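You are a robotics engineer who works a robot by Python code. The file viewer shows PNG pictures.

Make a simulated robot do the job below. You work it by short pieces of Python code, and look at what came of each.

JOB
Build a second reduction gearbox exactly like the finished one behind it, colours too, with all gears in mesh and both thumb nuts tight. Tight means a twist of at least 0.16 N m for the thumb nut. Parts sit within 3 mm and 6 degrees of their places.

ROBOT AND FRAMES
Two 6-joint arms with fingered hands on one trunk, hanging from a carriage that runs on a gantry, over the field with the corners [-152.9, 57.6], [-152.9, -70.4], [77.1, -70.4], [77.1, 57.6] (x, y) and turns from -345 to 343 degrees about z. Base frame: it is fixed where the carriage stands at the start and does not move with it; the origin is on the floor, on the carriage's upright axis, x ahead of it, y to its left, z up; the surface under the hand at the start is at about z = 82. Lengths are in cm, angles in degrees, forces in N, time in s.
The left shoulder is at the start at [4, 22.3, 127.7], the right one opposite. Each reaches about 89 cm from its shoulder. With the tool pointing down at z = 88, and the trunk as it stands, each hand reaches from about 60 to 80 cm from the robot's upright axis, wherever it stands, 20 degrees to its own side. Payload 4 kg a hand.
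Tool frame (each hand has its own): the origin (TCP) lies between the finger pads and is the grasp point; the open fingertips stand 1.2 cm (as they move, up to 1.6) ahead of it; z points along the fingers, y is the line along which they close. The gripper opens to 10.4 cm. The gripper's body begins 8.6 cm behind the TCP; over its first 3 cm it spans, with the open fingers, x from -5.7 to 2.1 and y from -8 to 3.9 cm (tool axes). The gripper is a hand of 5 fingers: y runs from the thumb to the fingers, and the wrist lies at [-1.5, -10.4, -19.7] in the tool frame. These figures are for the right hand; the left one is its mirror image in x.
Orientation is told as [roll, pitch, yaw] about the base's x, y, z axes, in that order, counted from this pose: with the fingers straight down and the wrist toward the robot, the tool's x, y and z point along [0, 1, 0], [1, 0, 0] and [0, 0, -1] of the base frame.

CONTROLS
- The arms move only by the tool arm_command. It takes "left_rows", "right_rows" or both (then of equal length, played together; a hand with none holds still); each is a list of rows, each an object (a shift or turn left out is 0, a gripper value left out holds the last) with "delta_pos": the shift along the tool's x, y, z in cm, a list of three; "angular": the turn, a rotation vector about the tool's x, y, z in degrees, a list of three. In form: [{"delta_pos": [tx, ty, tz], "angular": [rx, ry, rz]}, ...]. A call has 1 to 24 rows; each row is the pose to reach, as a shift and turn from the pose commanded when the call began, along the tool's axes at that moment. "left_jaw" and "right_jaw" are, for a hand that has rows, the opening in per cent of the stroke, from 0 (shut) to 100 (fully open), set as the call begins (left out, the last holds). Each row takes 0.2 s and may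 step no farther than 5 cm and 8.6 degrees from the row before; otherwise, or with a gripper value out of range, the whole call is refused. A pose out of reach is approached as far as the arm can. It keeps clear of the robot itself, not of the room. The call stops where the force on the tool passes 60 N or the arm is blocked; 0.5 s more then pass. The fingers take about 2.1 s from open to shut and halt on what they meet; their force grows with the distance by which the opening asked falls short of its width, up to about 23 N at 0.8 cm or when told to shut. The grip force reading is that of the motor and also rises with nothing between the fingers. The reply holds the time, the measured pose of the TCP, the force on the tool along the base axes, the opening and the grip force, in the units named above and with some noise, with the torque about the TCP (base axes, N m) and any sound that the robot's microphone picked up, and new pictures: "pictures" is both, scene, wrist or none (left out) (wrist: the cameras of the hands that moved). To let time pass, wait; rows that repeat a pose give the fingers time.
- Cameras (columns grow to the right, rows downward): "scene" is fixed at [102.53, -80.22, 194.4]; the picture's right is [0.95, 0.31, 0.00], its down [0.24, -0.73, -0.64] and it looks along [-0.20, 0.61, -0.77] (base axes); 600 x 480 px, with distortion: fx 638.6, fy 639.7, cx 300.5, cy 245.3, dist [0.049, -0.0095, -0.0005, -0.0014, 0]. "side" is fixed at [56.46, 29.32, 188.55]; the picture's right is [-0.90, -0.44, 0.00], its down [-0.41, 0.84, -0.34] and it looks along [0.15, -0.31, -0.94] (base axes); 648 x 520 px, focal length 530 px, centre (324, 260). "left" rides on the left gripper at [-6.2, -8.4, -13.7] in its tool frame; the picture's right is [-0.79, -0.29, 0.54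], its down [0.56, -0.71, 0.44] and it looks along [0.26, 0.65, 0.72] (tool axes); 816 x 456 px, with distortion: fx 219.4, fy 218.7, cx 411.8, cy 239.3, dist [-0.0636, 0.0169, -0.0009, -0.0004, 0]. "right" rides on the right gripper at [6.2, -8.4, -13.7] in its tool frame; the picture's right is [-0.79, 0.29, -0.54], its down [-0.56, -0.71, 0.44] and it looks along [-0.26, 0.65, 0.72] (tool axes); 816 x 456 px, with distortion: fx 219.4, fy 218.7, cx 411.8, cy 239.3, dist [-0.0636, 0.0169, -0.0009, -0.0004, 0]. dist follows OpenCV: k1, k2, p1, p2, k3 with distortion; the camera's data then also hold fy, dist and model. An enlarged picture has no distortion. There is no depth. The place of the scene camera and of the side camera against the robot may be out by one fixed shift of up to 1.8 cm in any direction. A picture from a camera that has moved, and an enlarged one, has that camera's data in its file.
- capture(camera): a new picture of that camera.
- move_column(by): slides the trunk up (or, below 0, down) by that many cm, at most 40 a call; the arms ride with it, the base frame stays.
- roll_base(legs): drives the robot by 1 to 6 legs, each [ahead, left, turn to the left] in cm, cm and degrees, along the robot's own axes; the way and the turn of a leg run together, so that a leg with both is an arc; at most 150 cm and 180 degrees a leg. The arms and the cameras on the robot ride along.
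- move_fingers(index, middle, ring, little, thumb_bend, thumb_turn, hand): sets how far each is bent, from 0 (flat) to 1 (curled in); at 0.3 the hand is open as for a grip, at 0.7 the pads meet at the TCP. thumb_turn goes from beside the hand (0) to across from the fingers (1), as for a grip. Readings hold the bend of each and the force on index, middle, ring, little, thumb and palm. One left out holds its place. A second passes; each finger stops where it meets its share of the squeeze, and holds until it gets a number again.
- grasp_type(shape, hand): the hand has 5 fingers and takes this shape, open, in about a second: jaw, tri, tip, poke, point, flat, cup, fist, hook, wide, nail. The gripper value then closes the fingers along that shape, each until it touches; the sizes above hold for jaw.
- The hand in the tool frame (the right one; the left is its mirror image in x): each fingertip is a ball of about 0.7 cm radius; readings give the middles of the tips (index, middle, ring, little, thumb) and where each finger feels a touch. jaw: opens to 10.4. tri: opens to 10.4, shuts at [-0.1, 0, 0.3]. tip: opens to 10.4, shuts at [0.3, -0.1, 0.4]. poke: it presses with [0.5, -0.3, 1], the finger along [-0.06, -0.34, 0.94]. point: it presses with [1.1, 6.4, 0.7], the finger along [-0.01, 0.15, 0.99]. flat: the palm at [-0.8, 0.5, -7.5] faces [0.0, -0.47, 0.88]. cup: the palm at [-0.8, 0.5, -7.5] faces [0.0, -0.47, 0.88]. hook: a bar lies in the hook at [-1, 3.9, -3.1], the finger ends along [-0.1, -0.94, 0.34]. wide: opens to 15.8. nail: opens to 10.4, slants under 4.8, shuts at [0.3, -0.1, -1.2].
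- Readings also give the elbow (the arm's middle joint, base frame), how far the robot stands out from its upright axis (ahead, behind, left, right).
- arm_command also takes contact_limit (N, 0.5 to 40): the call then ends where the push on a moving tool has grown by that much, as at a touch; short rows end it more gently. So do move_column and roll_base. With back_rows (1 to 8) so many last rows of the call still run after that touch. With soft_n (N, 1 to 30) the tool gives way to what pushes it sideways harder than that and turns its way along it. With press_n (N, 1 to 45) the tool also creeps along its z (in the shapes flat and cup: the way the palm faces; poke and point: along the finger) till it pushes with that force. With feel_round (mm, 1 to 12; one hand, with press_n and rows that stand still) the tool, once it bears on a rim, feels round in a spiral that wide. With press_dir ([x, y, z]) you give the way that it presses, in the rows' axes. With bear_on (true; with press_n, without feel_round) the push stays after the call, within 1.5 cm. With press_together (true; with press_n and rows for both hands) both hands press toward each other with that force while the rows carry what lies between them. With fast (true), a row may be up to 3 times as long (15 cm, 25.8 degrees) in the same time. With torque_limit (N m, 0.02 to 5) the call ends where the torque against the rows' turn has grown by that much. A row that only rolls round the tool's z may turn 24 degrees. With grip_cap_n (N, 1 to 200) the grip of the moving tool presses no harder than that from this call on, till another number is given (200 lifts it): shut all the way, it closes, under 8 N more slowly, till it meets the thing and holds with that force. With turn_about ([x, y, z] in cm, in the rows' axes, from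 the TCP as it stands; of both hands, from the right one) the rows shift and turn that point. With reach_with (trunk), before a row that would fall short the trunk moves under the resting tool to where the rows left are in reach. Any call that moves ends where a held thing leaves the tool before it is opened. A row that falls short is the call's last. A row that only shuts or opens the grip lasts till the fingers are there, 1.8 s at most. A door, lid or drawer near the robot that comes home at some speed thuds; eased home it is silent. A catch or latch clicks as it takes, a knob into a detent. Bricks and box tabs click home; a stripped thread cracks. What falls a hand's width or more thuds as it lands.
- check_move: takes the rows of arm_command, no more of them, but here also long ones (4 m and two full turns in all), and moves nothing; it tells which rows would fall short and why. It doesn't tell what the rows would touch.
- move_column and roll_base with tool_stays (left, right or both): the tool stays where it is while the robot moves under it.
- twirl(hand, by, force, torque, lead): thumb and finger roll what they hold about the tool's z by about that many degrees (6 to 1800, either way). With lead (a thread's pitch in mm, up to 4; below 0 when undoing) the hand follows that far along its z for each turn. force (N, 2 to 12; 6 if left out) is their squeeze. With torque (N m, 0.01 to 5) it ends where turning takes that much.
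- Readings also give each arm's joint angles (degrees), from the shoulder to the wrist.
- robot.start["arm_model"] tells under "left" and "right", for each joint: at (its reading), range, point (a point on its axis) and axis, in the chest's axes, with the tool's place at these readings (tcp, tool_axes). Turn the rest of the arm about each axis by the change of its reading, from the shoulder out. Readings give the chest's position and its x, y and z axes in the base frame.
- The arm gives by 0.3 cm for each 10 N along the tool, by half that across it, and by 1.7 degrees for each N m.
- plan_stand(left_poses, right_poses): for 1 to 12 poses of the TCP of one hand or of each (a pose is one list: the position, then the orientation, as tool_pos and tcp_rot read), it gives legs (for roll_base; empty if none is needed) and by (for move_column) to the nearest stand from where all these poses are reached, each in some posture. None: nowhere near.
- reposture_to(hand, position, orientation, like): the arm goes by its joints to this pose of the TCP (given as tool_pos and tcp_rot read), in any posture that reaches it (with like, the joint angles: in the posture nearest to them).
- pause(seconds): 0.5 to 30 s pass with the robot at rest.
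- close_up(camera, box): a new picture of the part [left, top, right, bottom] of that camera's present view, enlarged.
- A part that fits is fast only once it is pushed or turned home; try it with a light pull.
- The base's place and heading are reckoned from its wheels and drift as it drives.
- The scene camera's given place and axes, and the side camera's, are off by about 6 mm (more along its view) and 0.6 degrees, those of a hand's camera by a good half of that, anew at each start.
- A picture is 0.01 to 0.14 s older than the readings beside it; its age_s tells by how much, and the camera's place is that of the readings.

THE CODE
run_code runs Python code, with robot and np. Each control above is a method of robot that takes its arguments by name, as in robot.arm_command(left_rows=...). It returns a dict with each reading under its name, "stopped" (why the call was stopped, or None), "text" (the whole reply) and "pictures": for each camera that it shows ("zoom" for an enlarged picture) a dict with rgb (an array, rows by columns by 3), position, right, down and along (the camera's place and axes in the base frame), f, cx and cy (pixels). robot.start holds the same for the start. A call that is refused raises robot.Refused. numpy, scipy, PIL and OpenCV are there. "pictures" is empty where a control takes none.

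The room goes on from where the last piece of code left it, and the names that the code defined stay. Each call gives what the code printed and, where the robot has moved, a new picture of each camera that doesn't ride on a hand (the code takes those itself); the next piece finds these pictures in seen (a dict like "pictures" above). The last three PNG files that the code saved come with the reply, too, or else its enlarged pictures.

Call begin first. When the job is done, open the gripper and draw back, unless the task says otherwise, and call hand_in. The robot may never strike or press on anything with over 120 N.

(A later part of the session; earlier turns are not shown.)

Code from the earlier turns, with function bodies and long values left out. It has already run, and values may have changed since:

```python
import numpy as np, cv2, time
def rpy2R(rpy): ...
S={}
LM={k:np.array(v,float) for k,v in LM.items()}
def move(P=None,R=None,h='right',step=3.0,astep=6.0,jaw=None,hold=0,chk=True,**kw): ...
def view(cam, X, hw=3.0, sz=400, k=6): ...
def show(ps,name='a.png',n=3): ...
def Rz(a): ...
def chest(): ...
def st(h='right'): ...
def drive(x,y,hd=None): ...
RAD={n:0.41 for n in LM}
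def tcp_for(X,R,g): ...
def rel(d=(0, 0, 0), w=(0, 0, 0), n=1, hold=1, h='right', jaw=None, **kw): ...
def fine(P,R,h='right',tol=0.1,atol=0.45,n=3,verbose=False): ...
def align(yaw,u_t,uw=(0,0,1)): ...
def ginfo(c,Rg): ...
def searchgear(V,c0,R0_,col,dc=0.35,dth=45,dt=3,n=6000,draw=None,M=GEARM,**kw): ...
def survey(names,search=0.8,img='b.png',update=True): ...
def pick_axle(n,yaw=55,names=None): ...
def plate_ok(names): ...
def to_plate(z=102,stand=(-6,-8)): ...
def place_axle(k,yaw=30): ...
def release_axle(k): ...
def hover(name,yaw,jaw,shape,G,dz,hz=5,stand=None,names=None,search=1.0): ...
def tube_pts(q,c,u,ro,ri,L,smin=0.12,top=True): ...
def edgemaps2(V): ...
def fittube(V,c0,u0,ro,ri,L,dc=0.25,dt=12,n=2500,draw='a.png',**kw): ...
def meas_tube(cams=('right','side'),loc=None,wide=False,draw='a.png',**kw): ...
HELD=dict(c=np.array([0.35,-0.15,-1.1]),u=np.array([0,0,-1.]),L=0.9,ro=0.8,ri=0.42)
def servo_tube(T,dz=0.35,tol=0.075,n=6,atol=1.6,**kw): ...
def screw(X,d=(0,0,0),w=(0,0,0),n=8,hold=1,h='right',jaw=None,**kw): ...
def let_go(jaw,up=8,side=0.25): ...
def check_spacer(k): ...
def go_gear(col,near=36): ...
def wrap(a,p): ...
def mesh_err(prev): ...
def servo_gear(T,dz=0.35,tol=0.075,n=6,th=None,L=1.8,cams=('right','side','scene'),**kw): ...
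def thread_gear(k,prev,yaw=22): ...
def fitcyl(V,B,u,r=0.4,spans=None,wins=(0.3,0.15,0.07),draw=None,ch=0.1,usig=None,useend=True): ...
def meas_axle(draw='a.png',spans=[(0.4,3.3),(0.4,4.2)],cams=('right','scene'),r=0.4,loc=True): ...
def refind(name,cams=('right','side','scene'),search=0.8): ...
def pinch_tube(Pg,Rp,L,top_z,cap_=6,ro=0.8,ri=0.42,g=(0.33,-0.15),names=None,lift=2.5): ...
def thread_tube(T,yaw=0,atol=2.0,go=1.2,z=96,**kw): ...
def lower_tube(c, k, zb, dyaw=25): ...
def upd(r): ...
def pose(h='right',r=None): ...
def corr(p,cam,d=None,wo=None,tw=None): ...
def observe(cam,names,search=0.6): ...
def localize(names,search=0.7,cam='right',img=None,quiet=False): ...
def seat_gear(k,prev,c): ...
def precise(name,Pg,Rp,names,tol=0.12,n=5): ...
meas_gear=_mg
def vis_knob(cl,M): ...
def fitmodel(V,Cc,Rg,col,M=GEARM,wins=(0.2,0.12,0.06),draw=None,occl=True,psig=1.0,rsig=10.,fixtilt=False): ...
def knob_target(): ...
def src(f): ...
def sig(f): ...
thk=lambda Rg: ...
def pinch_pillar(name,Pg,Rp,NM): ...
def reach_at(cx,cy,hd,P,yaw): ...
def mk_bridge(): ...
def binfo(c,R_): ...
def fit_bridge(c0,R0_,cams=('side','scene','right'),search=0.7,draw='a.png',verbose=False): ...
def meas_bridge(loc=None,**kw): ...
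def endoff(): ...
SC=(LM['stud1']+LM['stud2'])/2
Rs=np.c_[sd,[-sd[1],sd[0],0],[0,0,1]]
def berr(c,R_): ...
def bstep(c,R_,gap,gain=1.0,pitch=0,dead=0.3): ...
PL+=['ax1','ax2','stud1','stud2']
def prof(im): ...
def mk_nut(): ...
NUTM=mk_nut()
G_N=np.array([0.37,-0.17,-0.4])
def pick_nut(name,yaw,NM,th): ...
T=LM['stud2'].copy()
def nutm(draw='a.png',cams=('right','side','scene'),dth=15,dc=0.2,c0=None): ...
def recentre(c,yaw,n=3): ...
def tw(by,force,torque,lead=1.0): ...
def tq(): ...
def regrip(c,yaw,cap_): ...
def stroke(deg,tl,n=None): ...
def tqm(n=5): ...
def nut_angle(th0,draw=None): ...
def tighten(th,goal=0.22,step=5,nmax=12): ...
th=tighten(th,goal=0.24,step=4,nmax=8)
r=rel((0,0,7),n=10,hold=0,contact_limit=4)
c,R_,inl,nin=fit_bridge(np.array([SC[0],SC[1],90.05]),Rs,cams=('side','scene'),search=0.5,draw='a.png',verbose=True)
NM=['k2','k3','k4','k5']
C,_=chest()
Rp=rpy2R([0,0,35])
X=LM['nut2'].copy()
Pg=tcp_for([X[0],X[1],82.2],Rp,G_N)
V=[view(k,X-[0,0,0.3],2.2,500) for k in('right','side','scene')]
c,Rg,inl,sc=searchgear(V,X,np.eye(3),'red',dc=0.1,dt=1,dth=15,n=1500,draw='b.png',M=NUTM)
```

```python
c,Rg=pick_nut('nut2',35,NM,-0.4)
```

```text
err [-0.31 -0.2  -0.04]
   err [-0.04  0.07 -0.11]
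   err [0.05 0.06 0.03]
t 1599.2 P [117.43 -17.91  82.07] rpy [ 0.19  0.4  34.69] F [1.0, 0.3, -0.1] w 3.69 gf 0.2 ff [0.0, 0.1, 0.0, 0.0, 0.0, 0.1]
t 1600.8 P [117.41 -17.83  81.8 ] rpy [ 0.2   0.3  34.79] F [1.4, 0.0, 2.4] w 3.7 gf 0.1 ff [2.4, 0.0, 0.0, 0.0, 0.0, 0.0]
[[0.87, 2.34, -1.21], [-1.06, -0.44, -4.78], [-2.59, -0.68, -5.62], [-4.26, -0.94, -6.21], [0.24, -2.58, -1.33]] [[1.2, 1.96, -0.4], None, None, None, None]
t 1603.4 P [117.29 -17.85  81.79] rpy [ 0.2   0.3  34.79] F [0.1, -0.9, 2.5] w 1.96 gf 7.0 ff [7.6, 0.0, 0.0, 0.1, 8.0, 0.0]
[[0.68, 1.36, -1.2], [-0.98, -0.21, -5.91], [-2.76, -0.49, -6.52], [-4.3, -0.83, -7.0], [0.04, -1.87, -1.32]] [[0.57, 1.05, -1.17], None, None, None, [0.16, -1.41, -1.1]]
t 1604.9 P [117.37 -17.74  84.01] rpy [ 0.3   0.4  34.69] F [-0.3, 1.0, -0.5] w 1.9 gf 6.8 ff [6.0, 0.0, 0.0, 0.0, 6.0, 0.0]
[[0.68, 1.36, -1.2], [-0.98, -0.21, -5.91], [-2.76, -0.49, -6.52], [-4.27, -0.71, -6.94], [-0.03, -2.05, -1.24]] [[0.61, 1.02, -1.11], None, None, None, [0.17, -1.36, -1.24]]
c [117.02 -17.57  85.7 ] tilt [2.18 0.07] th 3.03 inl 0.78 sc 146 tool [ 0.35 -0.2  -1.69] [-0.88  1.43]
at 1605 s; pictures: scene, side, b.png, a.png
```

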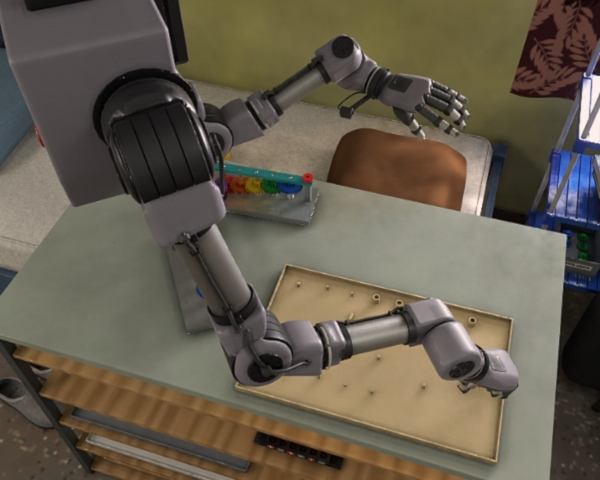

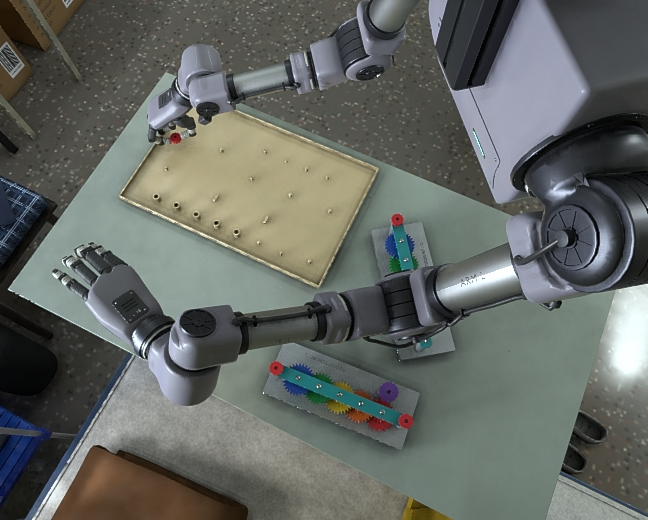

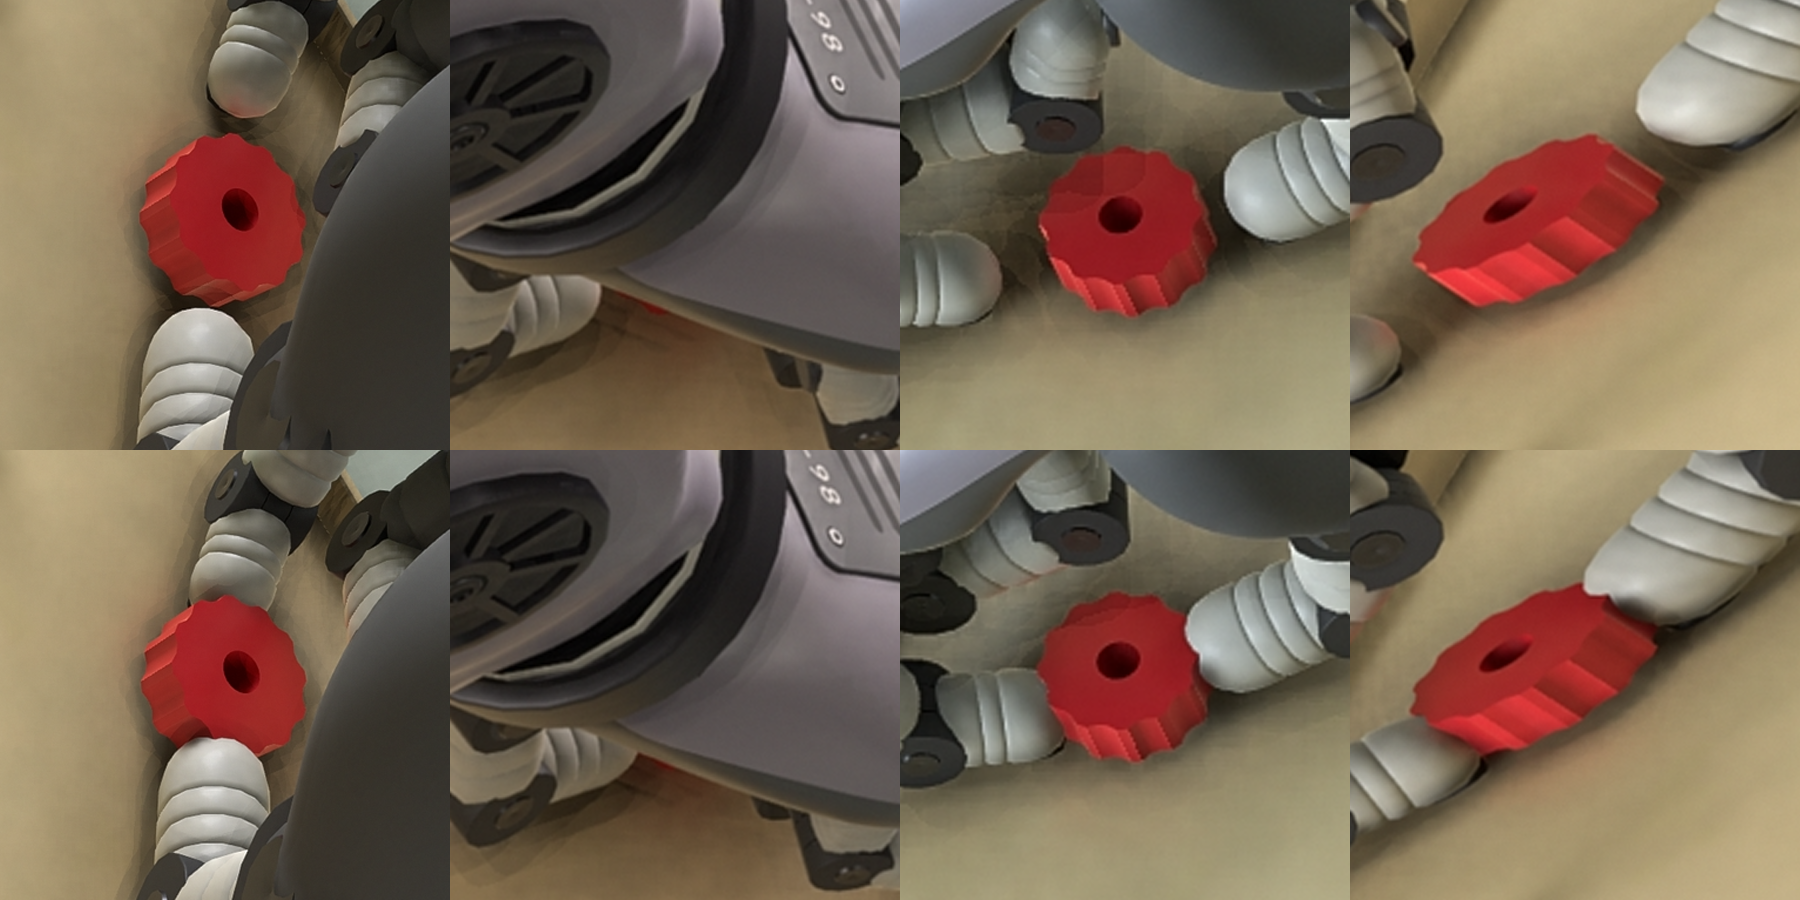

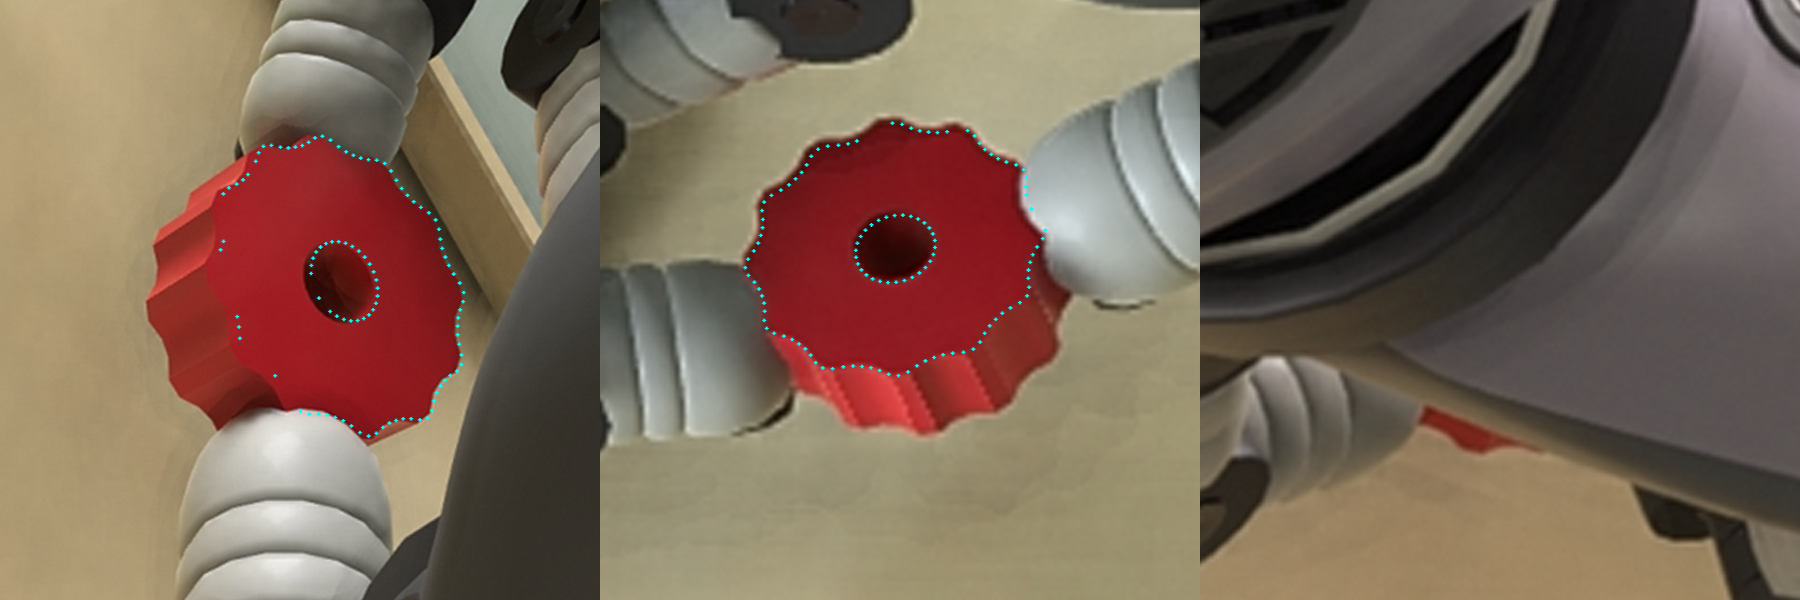

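```python
HELD['c']=np.array([0.35,-0.17,-1.5]);HELD['R']=pose()[1].T@Rz(3)
to_plate(101,stand=(-12,-1))
PL[:]=['mk','mn1','mn2','mt1','mt2','mt3','mt4','mt5','nk','stud1','ax1','ax2','ax3','ax4','ax5','nn2']
T=LM['stud1'].copy();YN=5
Rt=align(YN,HELD['R'][:,2]);Pt=tcp_for(T+[0,0,1.2+5],Rt,HELD['c'])
move(Pt,Rt,step=1.5,astep=4,hold=2);localize(PL,img='c.png');plate_ok(['nn2','nk','ax5','ax4'])
c,Rg=meas_gear(M=NUTM,hw=2.5,wide=True,dth=15,dt=6,dc=0.3,n=4000)
Rt=align(YN,HELD['R'][:,2]);Pt=tcp_for(T+[0,0,1.2+1.2],Rt,HELD['c']);move(Pt,Rt,step=0.8,hold=2)
PL.remove('stud1');localize(PL)
c,Rg=meas_gear(M=NUTM,hw=2.5,wide=True,dth=8,dt=4,dc=0.25,n=2000)
ok=servo_gear(T,dz=0.3,L=1.2,M=NUTM,hw=2.5,tol=0.06);print(ok);st()
show([view(k,T+[0,0,0.3],2.5,450) for k in('right','scene','side','left')],'b.png',4)
```

```text
loc shift [-0.18  0.15 -0.04  0.   -0.03  0.04] good ['mk', 'mn1', 'mn2', 'mt1', 'mt2', 'mt3', 'stud1'] bad []
plate check [[0.0, 0.01, 0.0], [-0.01, -0.04, 0.0], [-0.02, -0.04, 0.0]]
c [48.96  1.93 97.1 ] tilt [-0.62  0.85] th -27.77 inl 0.93 sc 154 tool [ 0.24 -0.16 -1.45] [ 1.08 -0.69]
loc shift [-0.13 -0.04  0.05 -0.02 -0.02  0.05] good ['mk', 'mn1', 'mn2', 'mt1', 'mt2', 'mt3'] bad []
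c [49.16  1.89 93.12] tilt [0.16 0.02] th -27.63 inl 0.95 sc 157 tool [ 0.2  -0.08 -1.45] [ 0.99 -0.88]
c [49.16  1.89 93.12] tilt [0.22 0.15] th -27.63 inl 0.95 sc 158 tool [ 0.2  -0.08 -1.45] [ 1.11 -0.8 ]
   e [ 0.07  0.06 -0.79] w [0. 0. 0.]
c [49.2   1.91 92.38] tilt [0.54 0.67] th -27.97 inl 0.93 sc 153 tool [ 0.31 -0.11 -1.57] [ 1.61 -0.3 ]
   e [ 0.04  0.05 -0.05] w [ 0.67 -0.54  0.  ]
True
t 1615.9 P [49.31  1.63 90.8 ] rpy [0.99 0.9  5.11] F [0.0, -0.8, -0.1] w 1.88 gf 7.0 ff [6.0, 0.0, 0.1, 0.1, 5.9, 0.0]
at 1616 s; pictures: scene, side, c.png, a.png, b.png
```

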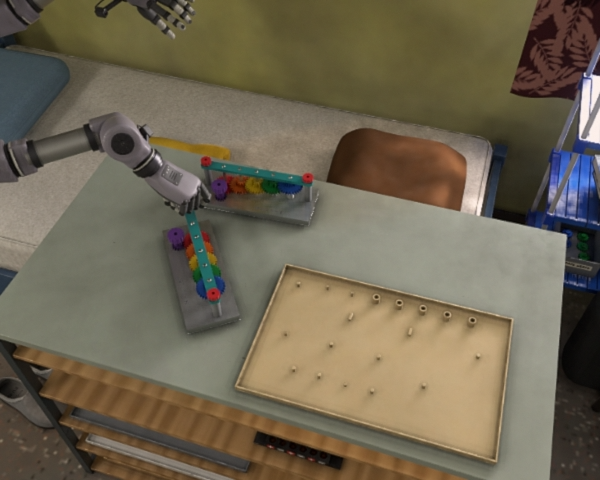

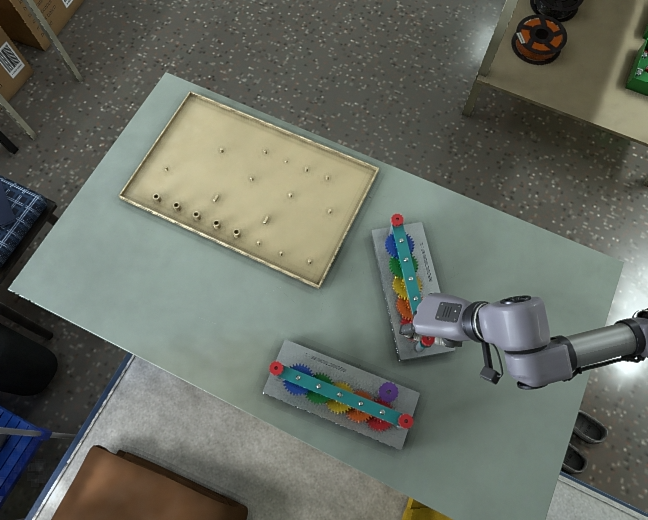

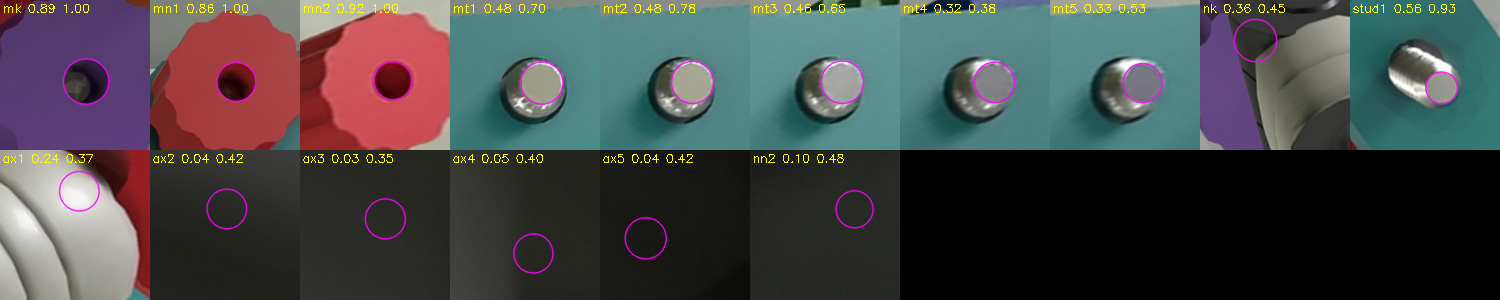

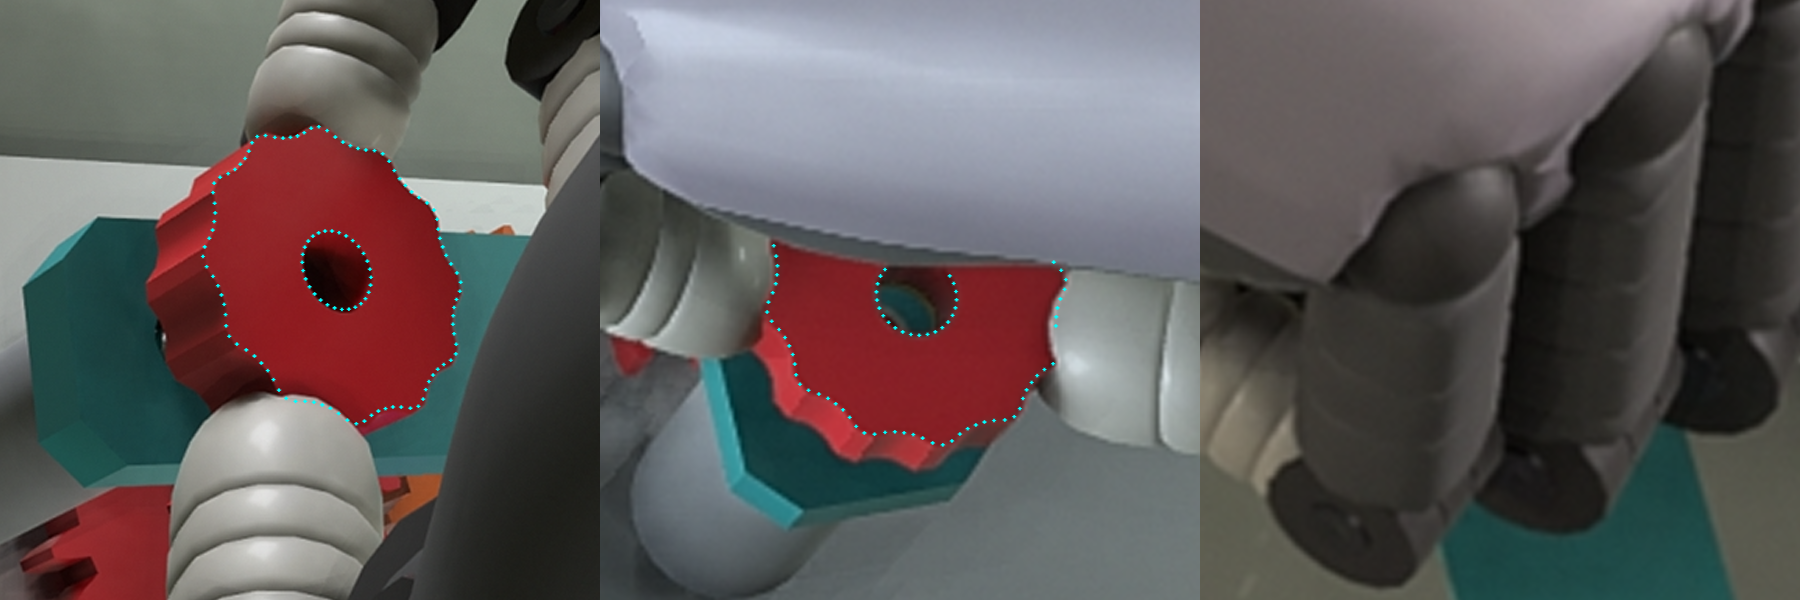

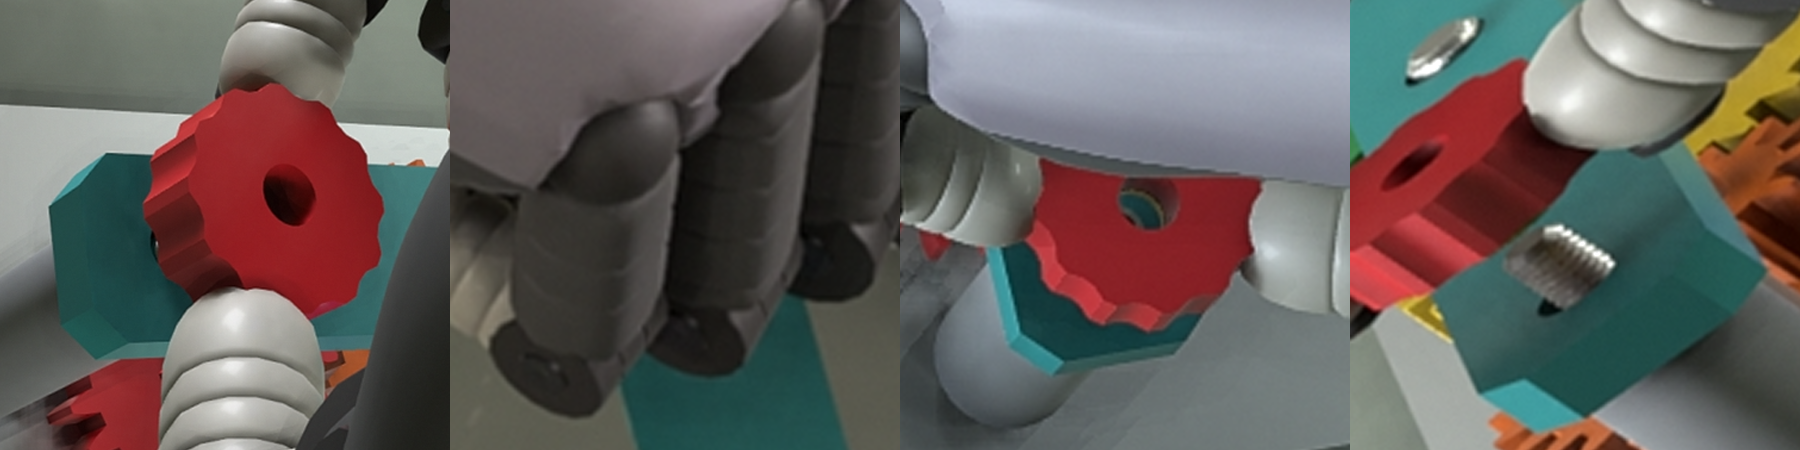

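```python
P0=pose()[0];r=rel((0.03,0.03,-0.85),n=13,hold=2,contact_limit=2);print(r['stopped'],pose()[0]-P0);st()
c,Rg=nutm(dth=6)
show([view(k,T+[0,0,0.3],2.5,450) for k in('right','scene','side','left')],'b.png',4)
```

```text
STOPPED: stopped in row 14 (right hand): the force on the tool changed by as much as was asked; the commanded pose now 
stopped in row 14 (right hand): the force on the tool changed by as much as was asked; the commanded pose now lies on the row's line, as far along as the tool got [ 0.18  0.04 -0.7 ]
t 1619.2 P [49.49  1.67 90.1 ] rpy [1.1  0.9  5.11] F [0.4, -0.3, -0.1] w 1.86 gf 6.4 ff [6.1, 0.0, 0.1, 0.0, 6.6, 0.1]
c [49.24  1.94 91.62] tilt [-0.36  1.44] th -27.66 off [0.02 0.   0.79] inl 0.92 sc 154 tool [ 0.4  -0.24 -1.45]
at 1619 s; pictures: scene, side, a.png, b.png
```

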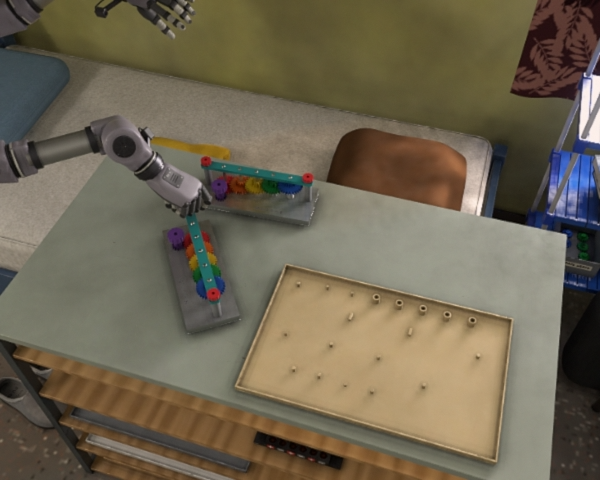

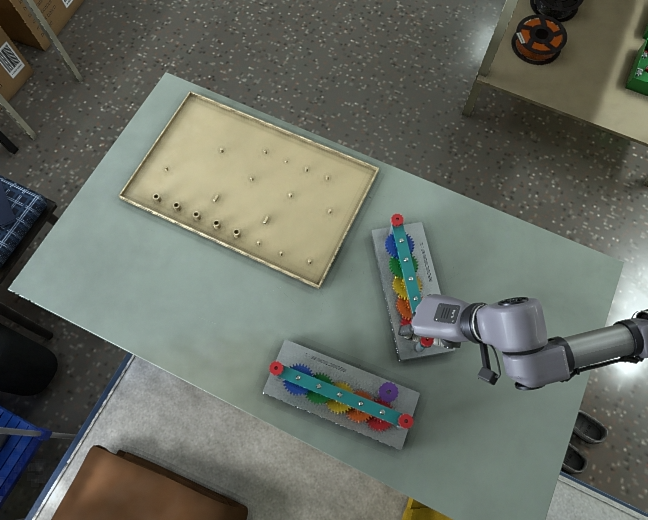

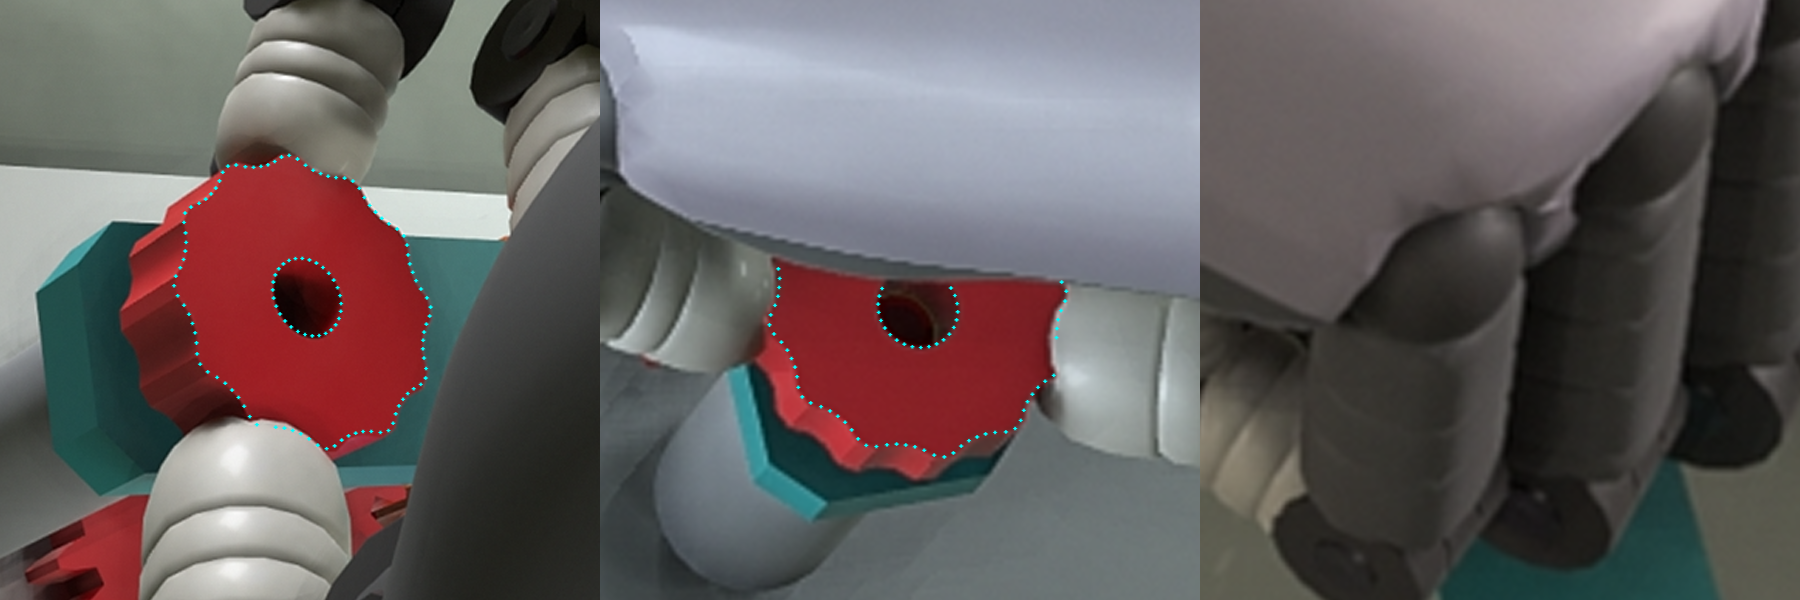

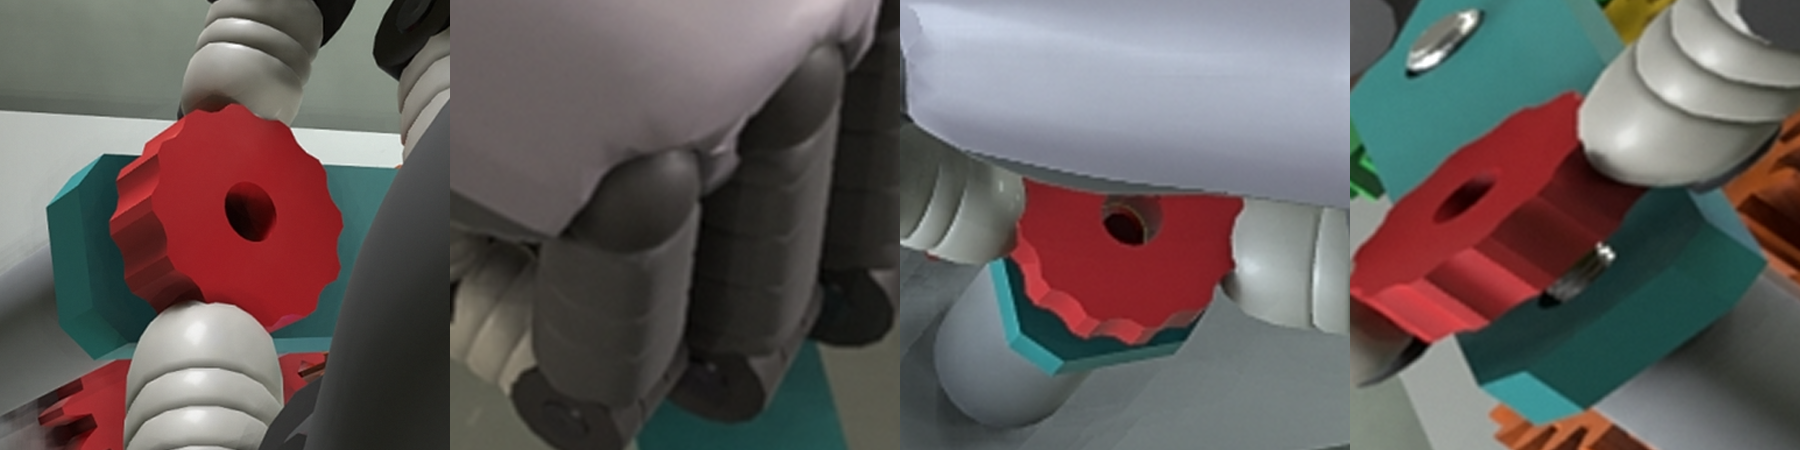

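```python
G_TW=np.array([0.35,-0.16,-1.35])
r=stroke(36,0.08);c,Rg=nutm(c0=[T[0],T[1],c[2]-0.01],dc=0.1)
for i in range(4):
    if r['stopped']: break
    regrip(c,80,8)
    r=stroke(110,0.08)
    c,Rg=nutm(c0=[T[0],T[1],c[2]-0.03],dc=0.1)
show([view(k,T+[0,0,0.3],2.5,450) for k in('right','scene','side','left')],'b.png',4)
plate_ok(['nn2','ax5','ax4'])
```

```text
t 1621.0 P [49.09  1.52 90.12] rpy [  1.4    0.9  -30.75] F [-0.1, -1.7, -0.7] w 1.85 gf 7.1 ff [6.4, 0.0, 0.1, 0.0, 5.8, 0.0]
   turned 35.8 tq 0.012 None []
c [49.24  1.94 91.61] tilt [0.13 1.38] th -60.48 off [ 0.01 -0.    0.78] inl 0.96 sc 186 tool [ 0.33 -0.17 -1.5 ]
   centred [-0.11  0.07  0.1 ]
t 1633.0 P [49.71  1.95 90.3 ] rpy [ 0.3   0.1  80.09] F [-0.7, 0.6, 0.4] w 1.96 gf 4.6 ff [4.1, 0.0, 0.0, 0.0, 2.8, 0.0]
   tq open -0.010 shut 0.034 [0.5, 1.03, -1.23] [0.29, -1.34, -1.34]
t 1637.8 P [49.19  1.54 90.27] rpy [  0.4   -0.2  -29.71] F [1.9, -0.8, 0.1] w 1.94 gf 8.0 ff [8.4, 0.0, 0.0, 0.0, 5.9, 0.0]
   turned 109.8 tq -0.002 None []
c [49.23  1.95 91.61] tilt [0.5  1.54] th -50.30 off [0.01 0.   0.78] inl 0.94 sc 167 tool [ 0.23 -0.08 -1.42]
   centred [ 0.04 -0.07 -0.02]
t 1649.8 P [49.57  2.08 90.3 ] rpy [ 0.3  -0.3  79.47] F [-1.6, 1.1, 0.5] w 1.81 gf 7.7 ff [8.8, 0.1, 0.0, 0.0, 9.1, 0.1]
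   tq open -0.071 shut -0.038 [0.7, 0.87, -1.08] [0.14, -1.56, -1.28]
t 1654.7 P [49.2   1.62 90.31] rpy [  0.2   -0.5  -30.53] F [2.2, -3.3, -0.5] w 1.68 gf 8.0 ff [10.7, 0.0, 0.0, 0.1, 7.2, 0.0]
   turned 110.0 tq 0.048 None []
c [49.23  1.94 91.55] tilt [0.64 1.62] th -64.09 off [0.01 0.   0.72] inl 0.96 sc 143 tool [-0.02 -0.06 -1.29]
   centred [ 0.   -0.07 -0.07]
t 1665.7 P [49.51  2.11 90.15] rpy [-0.   -0.3  79.64] F [0.7, -0.5, -0.3] w 1.82 gf 8.3 ff [6.8, 0.1, 0.1, 0.0, 6.9, 0.1]
   tq open -0.031 shut 0.029 [0.57, 0.87, -1.22] [0.17, -1.5, -1.31]
t 1670.6 P [49.34  1.48 90.21] rpy [ -0.2   -0.3  -30.26] F [0.6, 0.2, -0.6] w 1.77 gf 7.8 ff [7.8, 0.0, 0.1, 0.0, 7.4, 0.1]
   turned 109.9 tq 0.033 None []
c [49.23  1.94 91.51] tilt [0.25 1.5 ] th -51.85 off [ 0.01 -0.    0.68] inl 0.94 sc 157 tool [ 0.09 -0.14 -1.21]
   centred [0.02 0.06 0.07]
t 1681.5 P [49.59  1.93 90.09] rpy [-0.2  -0.4  79.76] F [-1.7, 1.4, -0.2] w 1.85 gf 8.1 ff [9.0, 0.1, 0.1, 0.1, 7.9, 0.1]
   tq open 0.010 shut -0.036 [0.71, 0.95, -1.27] [0.19, -1.5, -1.35]
t 1686.4 P [49.27  1.47 90.17] rpy [  0.    -0.4  -29.94] F [2.5, -4.7, -0.1] w 1.75 gf 8.0 ff [9.7, 0.0, 0.0, 0.0, 5.6, 0.0]
   turned 109.7 tq 0.030 None []
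c [49.23  1.95 91.49] tilt [0.54 1.4 ] th -63.92 off [0.01 0.   0.66] inl 0.94 sc 148 tool [ 0.09 -0.21 -1.16]
plate check [[0.0, 0.0, 0.0], [-0.0, -0.04, 0.0], [-0.03, -0.04, 0.0]]
at 1686 s; pictures: scene, side, a.png, b.png
```

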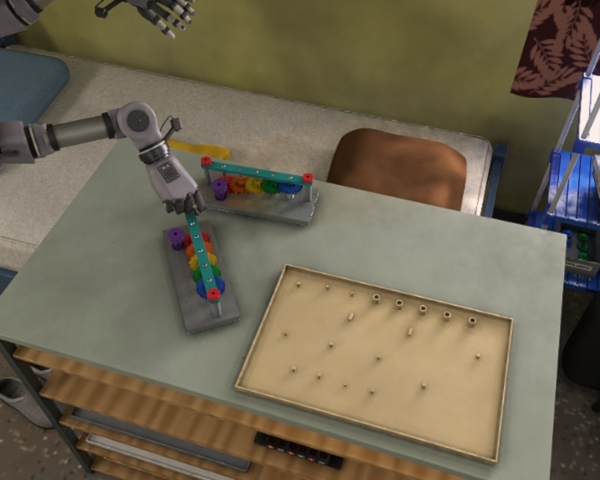

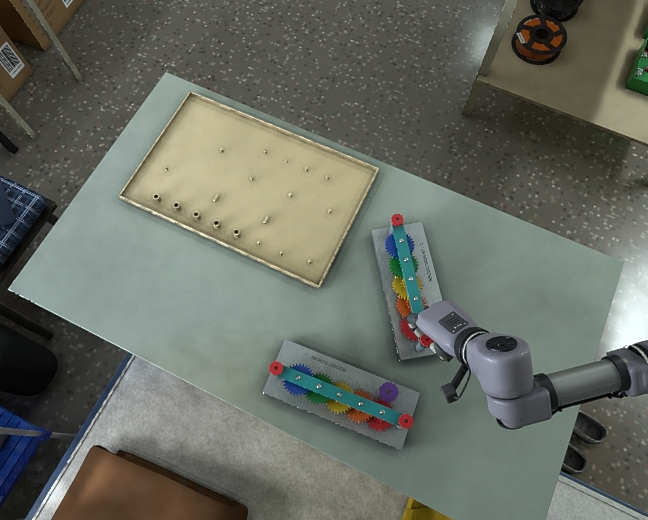

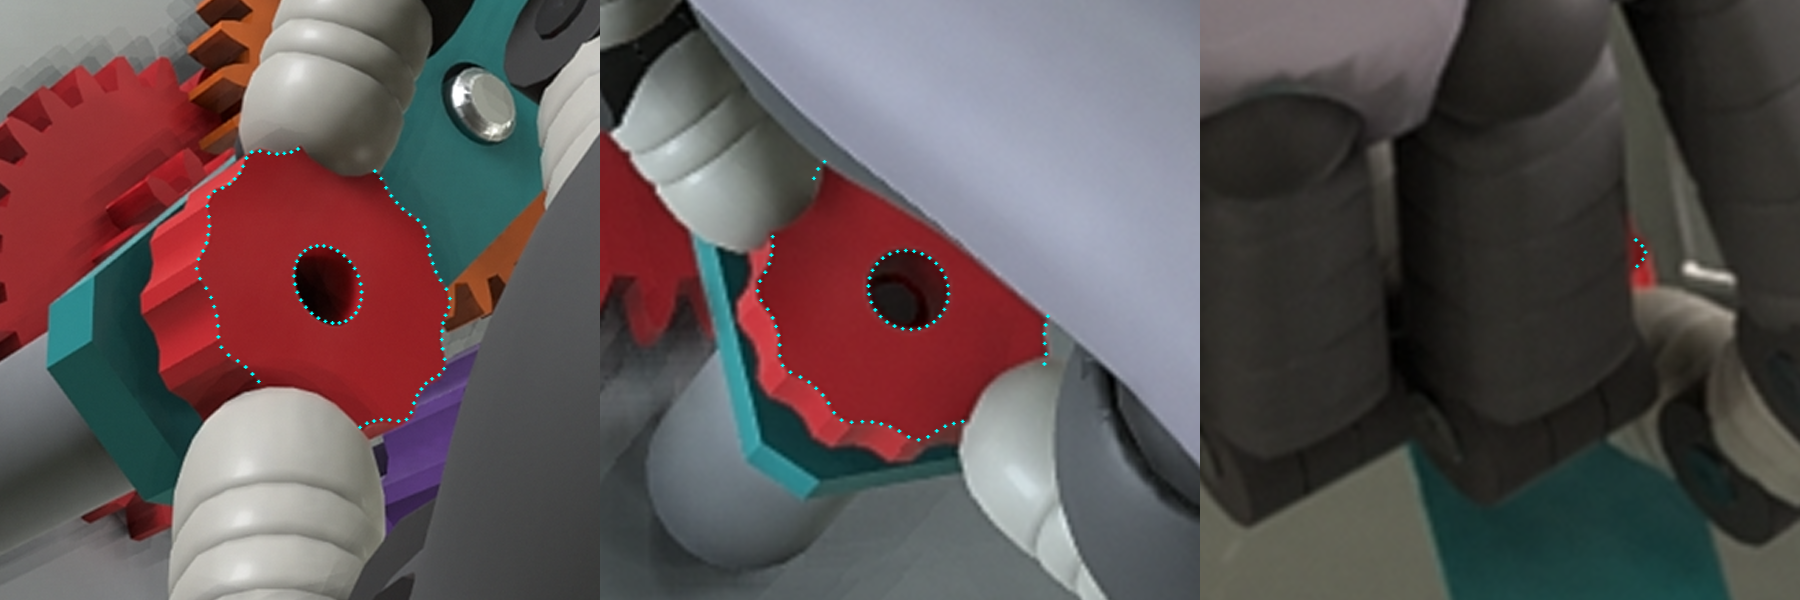

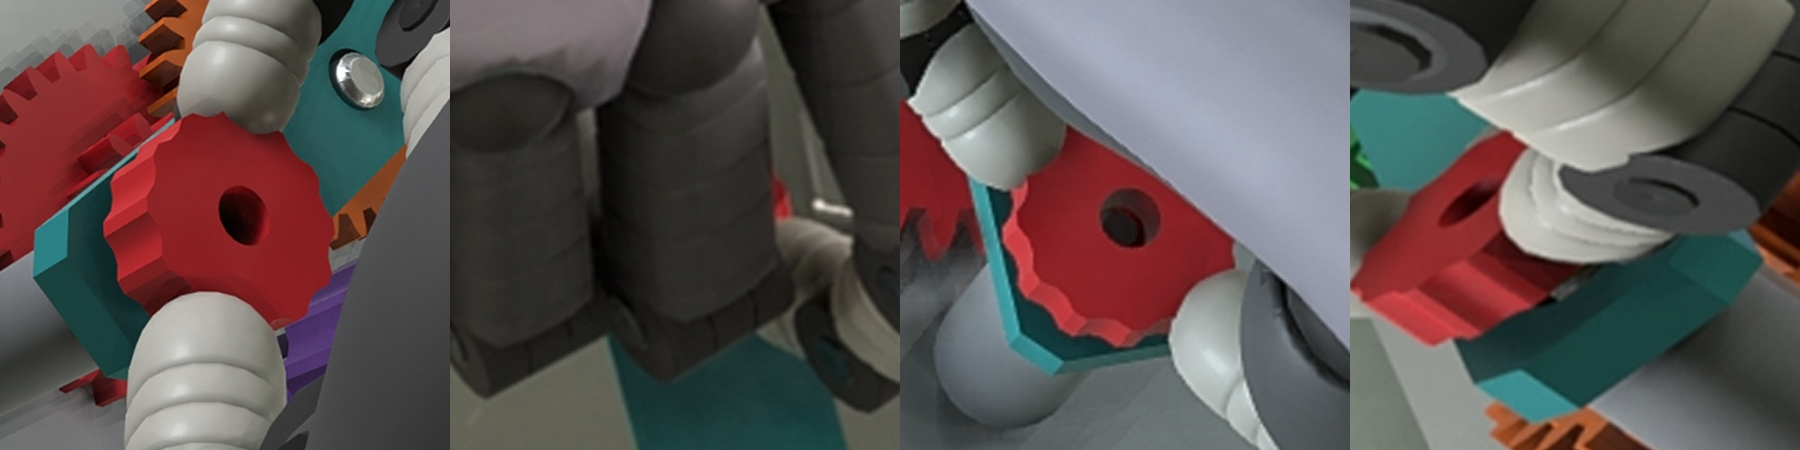

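```python
for i in range(10):
    regrip(c,78,8)
    r=stroke(100,0.08)
    c,Rg=nutm(c0=[T[0],T[1],c[2]-0.03],dc=0.1)
    if r['stopped'] or c[2]<91.24: break
show([view(k,T+[0,0,0.3],2.5,450) for k in('right','scene','side','left')],'b.png',4)
plate_ok(['nn2','ax5','ax4'])
```

```text
centred [ 0.14  0.05 -0.28]
t 1699.3 P [49.45  1.99 90.43] rpy [-0.2  -0.2  77.95] F [-0.3, 0.8, 0.5] w 1.83 gf 5.6 ff [5.1, 0.0, 0.1, 0.0, 4.6, 0.1]
   tq open 0.011 shut 0.011 [0.47, 0.97, -1.02] [0.27, -1.5, -1.22]
t 1703.8 P [49.19  1.53 90.28] rpy [ -0.1    0.1  -22.25] F [-0.7, -2.4, 0.0] w 1.85 gf 7.8 ff [7.4, 0.1, 0.0, 0.1, 6.8, 0.0]
   turned 100.2 tq 0.028 None []
c [49.24  1.95 91.5 ] tilt [0.77 1.7 ] th -67.69 off [0.01 0.01 0.68] inl 0.94 sc 135 tool [ 0.14 -0.16 -1.23]
   centred [ 0.05 -0.08  0.01]
t 1712.7 P [49.54  2.09 90.17] rpy [-0.2   0.5  78.03] F [0.0, -0.1, 0.4] w 1.82 gf 4.0 ff [4.4, 0.0, 0.0, 0.0, 4.5, 0.0]
   tq open 0.000 shut -0.009 [0.57, 0.87, -1.11] [0.25, -1.61, -1.24]
t 1716.9 P [49.25  1.45 90.21] rpy [  0.4    0.4  -21.87] F [-1.4, -4.8, 1.4] w 1.65 gf 7.9 ff [9.4, 0.0, 0.0, 0.0, 11.4, 0.1]
   turned 99.9 tq 0.002 None []
c [49.24  1.94 91.41] tilt [0.27 1.64] th -73.46 off [ 0.01 -0.    0.58] inl 0.92 sc 139 tool [ 0.23 -0.23 -1.31]
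   centred [ 0.09  0.04 -0.07]
t 1727.2 P [49.51  2.03 90.13] rpy [ 0.7   0.6  77.59] F [-0.1, 1.3, 0.1] w 1.82 gf 7.9 ff [7.8, 0.0, 0.0, 0.0, 6.3, 0.1]
   tq open -0.001 shut -0.037 [0.57, 1.08, -1.22] [0.12, -1.44, -1.27]
t 1731.6 P [49.32  1.51 89.96] rpy [  0.8    0.7  -22.21] F [-1.6, -1.1, 0.2] w 1.78 gf 8.0 ff [7.3, 0.0, 0.0, 0.1, 8.8, 0.0]
   turned 99.8 tq 0.012 None []
c [49.24  1.96 91.49] tilt [0.93 2.21] th -81.78 off [0.02 0.01 0.66] inl 0.91 sc 149 tool [ 0.22 -0.21 -1.5 ]
   centred [-0.05  0.1  -0.03]
t 1743.2 P [49.44  1.74 90.04] rpy [ 0.1   0.3  77.74] F [-1.3, 2.1, 0.0] w 1.91 gf 8.3 ff [7.7, 0.0, 0.0, 0.0, 6.3, 0.1]
   tq open 0.008 shut -0.018 [0.67, 1.03, -1.06] [0.11, -1.41, -1.34]
t 1747.7 P [49.14  1.52 90.18] rpy [  0.4    0.   -22.26] F [-0.7, -7.4, -0.1] w 1.83 gf 9.0 ff [7.8, 0.1, 0.0, 0.1, 7.2, 0.0]
   turned 100.0 tq 0.043 None []
c [49.25  2.01 91.63] tilt [10.03  4.69] th -86.47 off [0.03 0.06 0.8 ] inl 0.92 sc 91 tool [ 0.19 -0.23 -1.2 ]
   centred [-0.03  0.22  0.14]
t 1760.4 P [49.63  1.84 90.14] rpy [ 0.6   0.4  77.79] F [0.5, 0.4, -0.5] w 1.87 gf 8.1 ff [7.8, 0.0, 0.0, 0.0, 7.2, 0.0]
   tq open -0.041 shut -0.029 [0.64, 0.85, -1.13] [0.09, -1.51, -1.26]
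t 1764.9 P [49.33  1.55 90.21] rpy [  0.8    0.4  -22.11] F [3.7, -2.2, 0.2] w 1.76 gf 8.2 ff [9.1, 0.0, 0.0, 0.0, 4.8, 0.0]
   turned 99.9 tq 0.042 None []
c [49.24  1.95 91.41] tilt [0.55 1.69] th -88.68 off [0.01 0.01 0.58] inl 0.96 sc 133 tool [ 0.23 -0.17 -1.14]
   centred [ 0.07  0.11 -0.23]
t 1777.5 P [49.51  1.89 90.31] rpy [ 0.7   0.6  78.27] F [-0.4, -0.7, 1.5] w 1.93 gf 2.9 ff [3.7, 0.0, 0.0, 0.1, 4.4, 0.0]
   tq open -0.000 shut -0.011 [0.48, 1.01, -1.21] [0.05, -1.49, -1.27]
t 1781.9 P [49.22  1.65 90.29] rpy [  1.     0.7  -21.83] F [2.6, -1.3, -0.4] w 1.88 gf 8.2 ff [8.4, 0.0, 0.0, 0.0, 4.9, 0.0]
   turned 100.1 tq 0.038 None []
c [49.24  1.95 91.33] tilt [0.31 1.55] th -86.87 off [0.01 0.   0.5 ] inl 0.95 sc 137 tool [ 0.08 -0.04 -1.11]
   centred [ 0.09 -0.01  0.1 ]
t 1792.2 P [49.47  2.05 89.85] rpy [ 0.1   0.3  77.57] F [-0.9, 0.1, -0.3] w 1.91 gf 8.3 ff [6.9, 0.0, 0.0, 0.0, 6.6, 0.0]
   tq open 0.019 shut -0.039 [0.59, 0.99, -1.2] [0.07, -1.52, -1.33]
t 1797.0 P [49.31  1.53 89.95] rpy [  0.7    0.1  -22.03] F [-2.5, -2.3, 0.1] w 1.84 gf 7.8 ff [7.0, 0.0, 0.0, 0.1, 8.0, 0.1]
   turned 99.6 tq 0.008 None []
c [49.25  1.95 91.28] tilt [-0.2  1.4] th -86.86 off [0.02 0.   0.45] inl 0.91 sc 161 tool [ 0.28 -0.23 -1.23]
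   centred [-0.14 -0.05  0.09]
t 1808.6 P [49.73  2.06 89.86] rpy [ 0.8  -0.1  77.59] F [0.7, -0.7, 0.8] w 1.77 gf 8.3 ff [8.1, 0.0, 0.0, 0.0, 8.3, 0.1]
   tq open 0.031 shut -0.009 [0.57, 0.93, -1.21] [0.09, -1.5, -1.27]
t 1813.3 P [49.3   1.22 89.8 ] rpy [  0.5   -0.5  -22.51] F [4.0, 3.0, -0.4] w 1.76 gf 8.2 ff [8.4, 0.0, 0.0, 0.0, 5.7, 0.0]
   turned 100.1 tq 0.051 None []
c [49.24  1.95 91.3 ] tilt [0.49 1.56] th -89.22 off [0.01 0.01 0.47] inl 0.95 sc 160 tool [ 0.41 -0.21 -1.53]
   centred [-0.27  0.2   0.24]
t 1825.0 P [49.78  1.9  89.65] rpy [ 0.5  -0.6  78.02] F [-0.6, 1.4, 1.0] w 1.8 gf 8.0 ff [8.1, 0.1, 0.0, 0.1, 8.7, 0.0]
   tq open -0.024 shut -0.046 [0.85, 0.81, -0.93] [0.33, -1.51, -1.18]
t 1829.4 P [49.24  1.08 89.66] rpy [  0.4   -0.4  -21.78] F [2.2, -4.4, 0.4] w 1.81 gf 7.8 ff [12.5, 0.0, 0.1, 0.1, 7.1, 0.0]
   turned 99.8 tq 0.058 None []
c [49.23  1.94 91.27] tilt [0.18 1.81] th -94.76 off [ 0.01 -0.    0.45] inl 0.95 sc 164 tool [ 0.47 -0.25 -1.5 ]
   centred [-0.03 -0.09 -0.  ]
t 1840.2 P [49.61  2.12 89.94] rpy [ 0.1  -0.3  77.76] F [-1.1, -0.1, 0.5] w 1.88 gf 8.3 ff [7.3, 0.0, 0.0, 0.0, 7.7, 0.0]
   tq open -0.009 shut -0.030 [0.62, 0.94, -1.21] [0.22, -1.45, -1.33]
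STOPPED: stopped in row 17 (right hand): the torque grew by the amount asked; the commanded pose is now the measured on
t 1845.1 P [49.5   1.51 89.9 ] rpy [ 0.2  -0.3  -0.24] F [0.2, -1.4, -0.2] w 1.85 gf 7.6 ff [9.0, 0.0, 0.1, 0.0, 9.3, 0.0]
   turned 78.0 tq 0.037 stopped in row 17 (right hand): the torque grew by the amount asked; the commanded pose is now the measured one []
c [49.23  1.96 91.24] tilt [-0.5   1.03] th -82.21 off [0.01 0.01 0.41] inl 0.92 sc 142 tool [ 0.48 -0.28 -1.29]
plate check [[0.0, 0.0, 0.0], [-0.0, -0.04, 0.0], [-0.02, -0.04, 0.0]]
at 1845 s; pictures: scene, side, a.png, b.png
```

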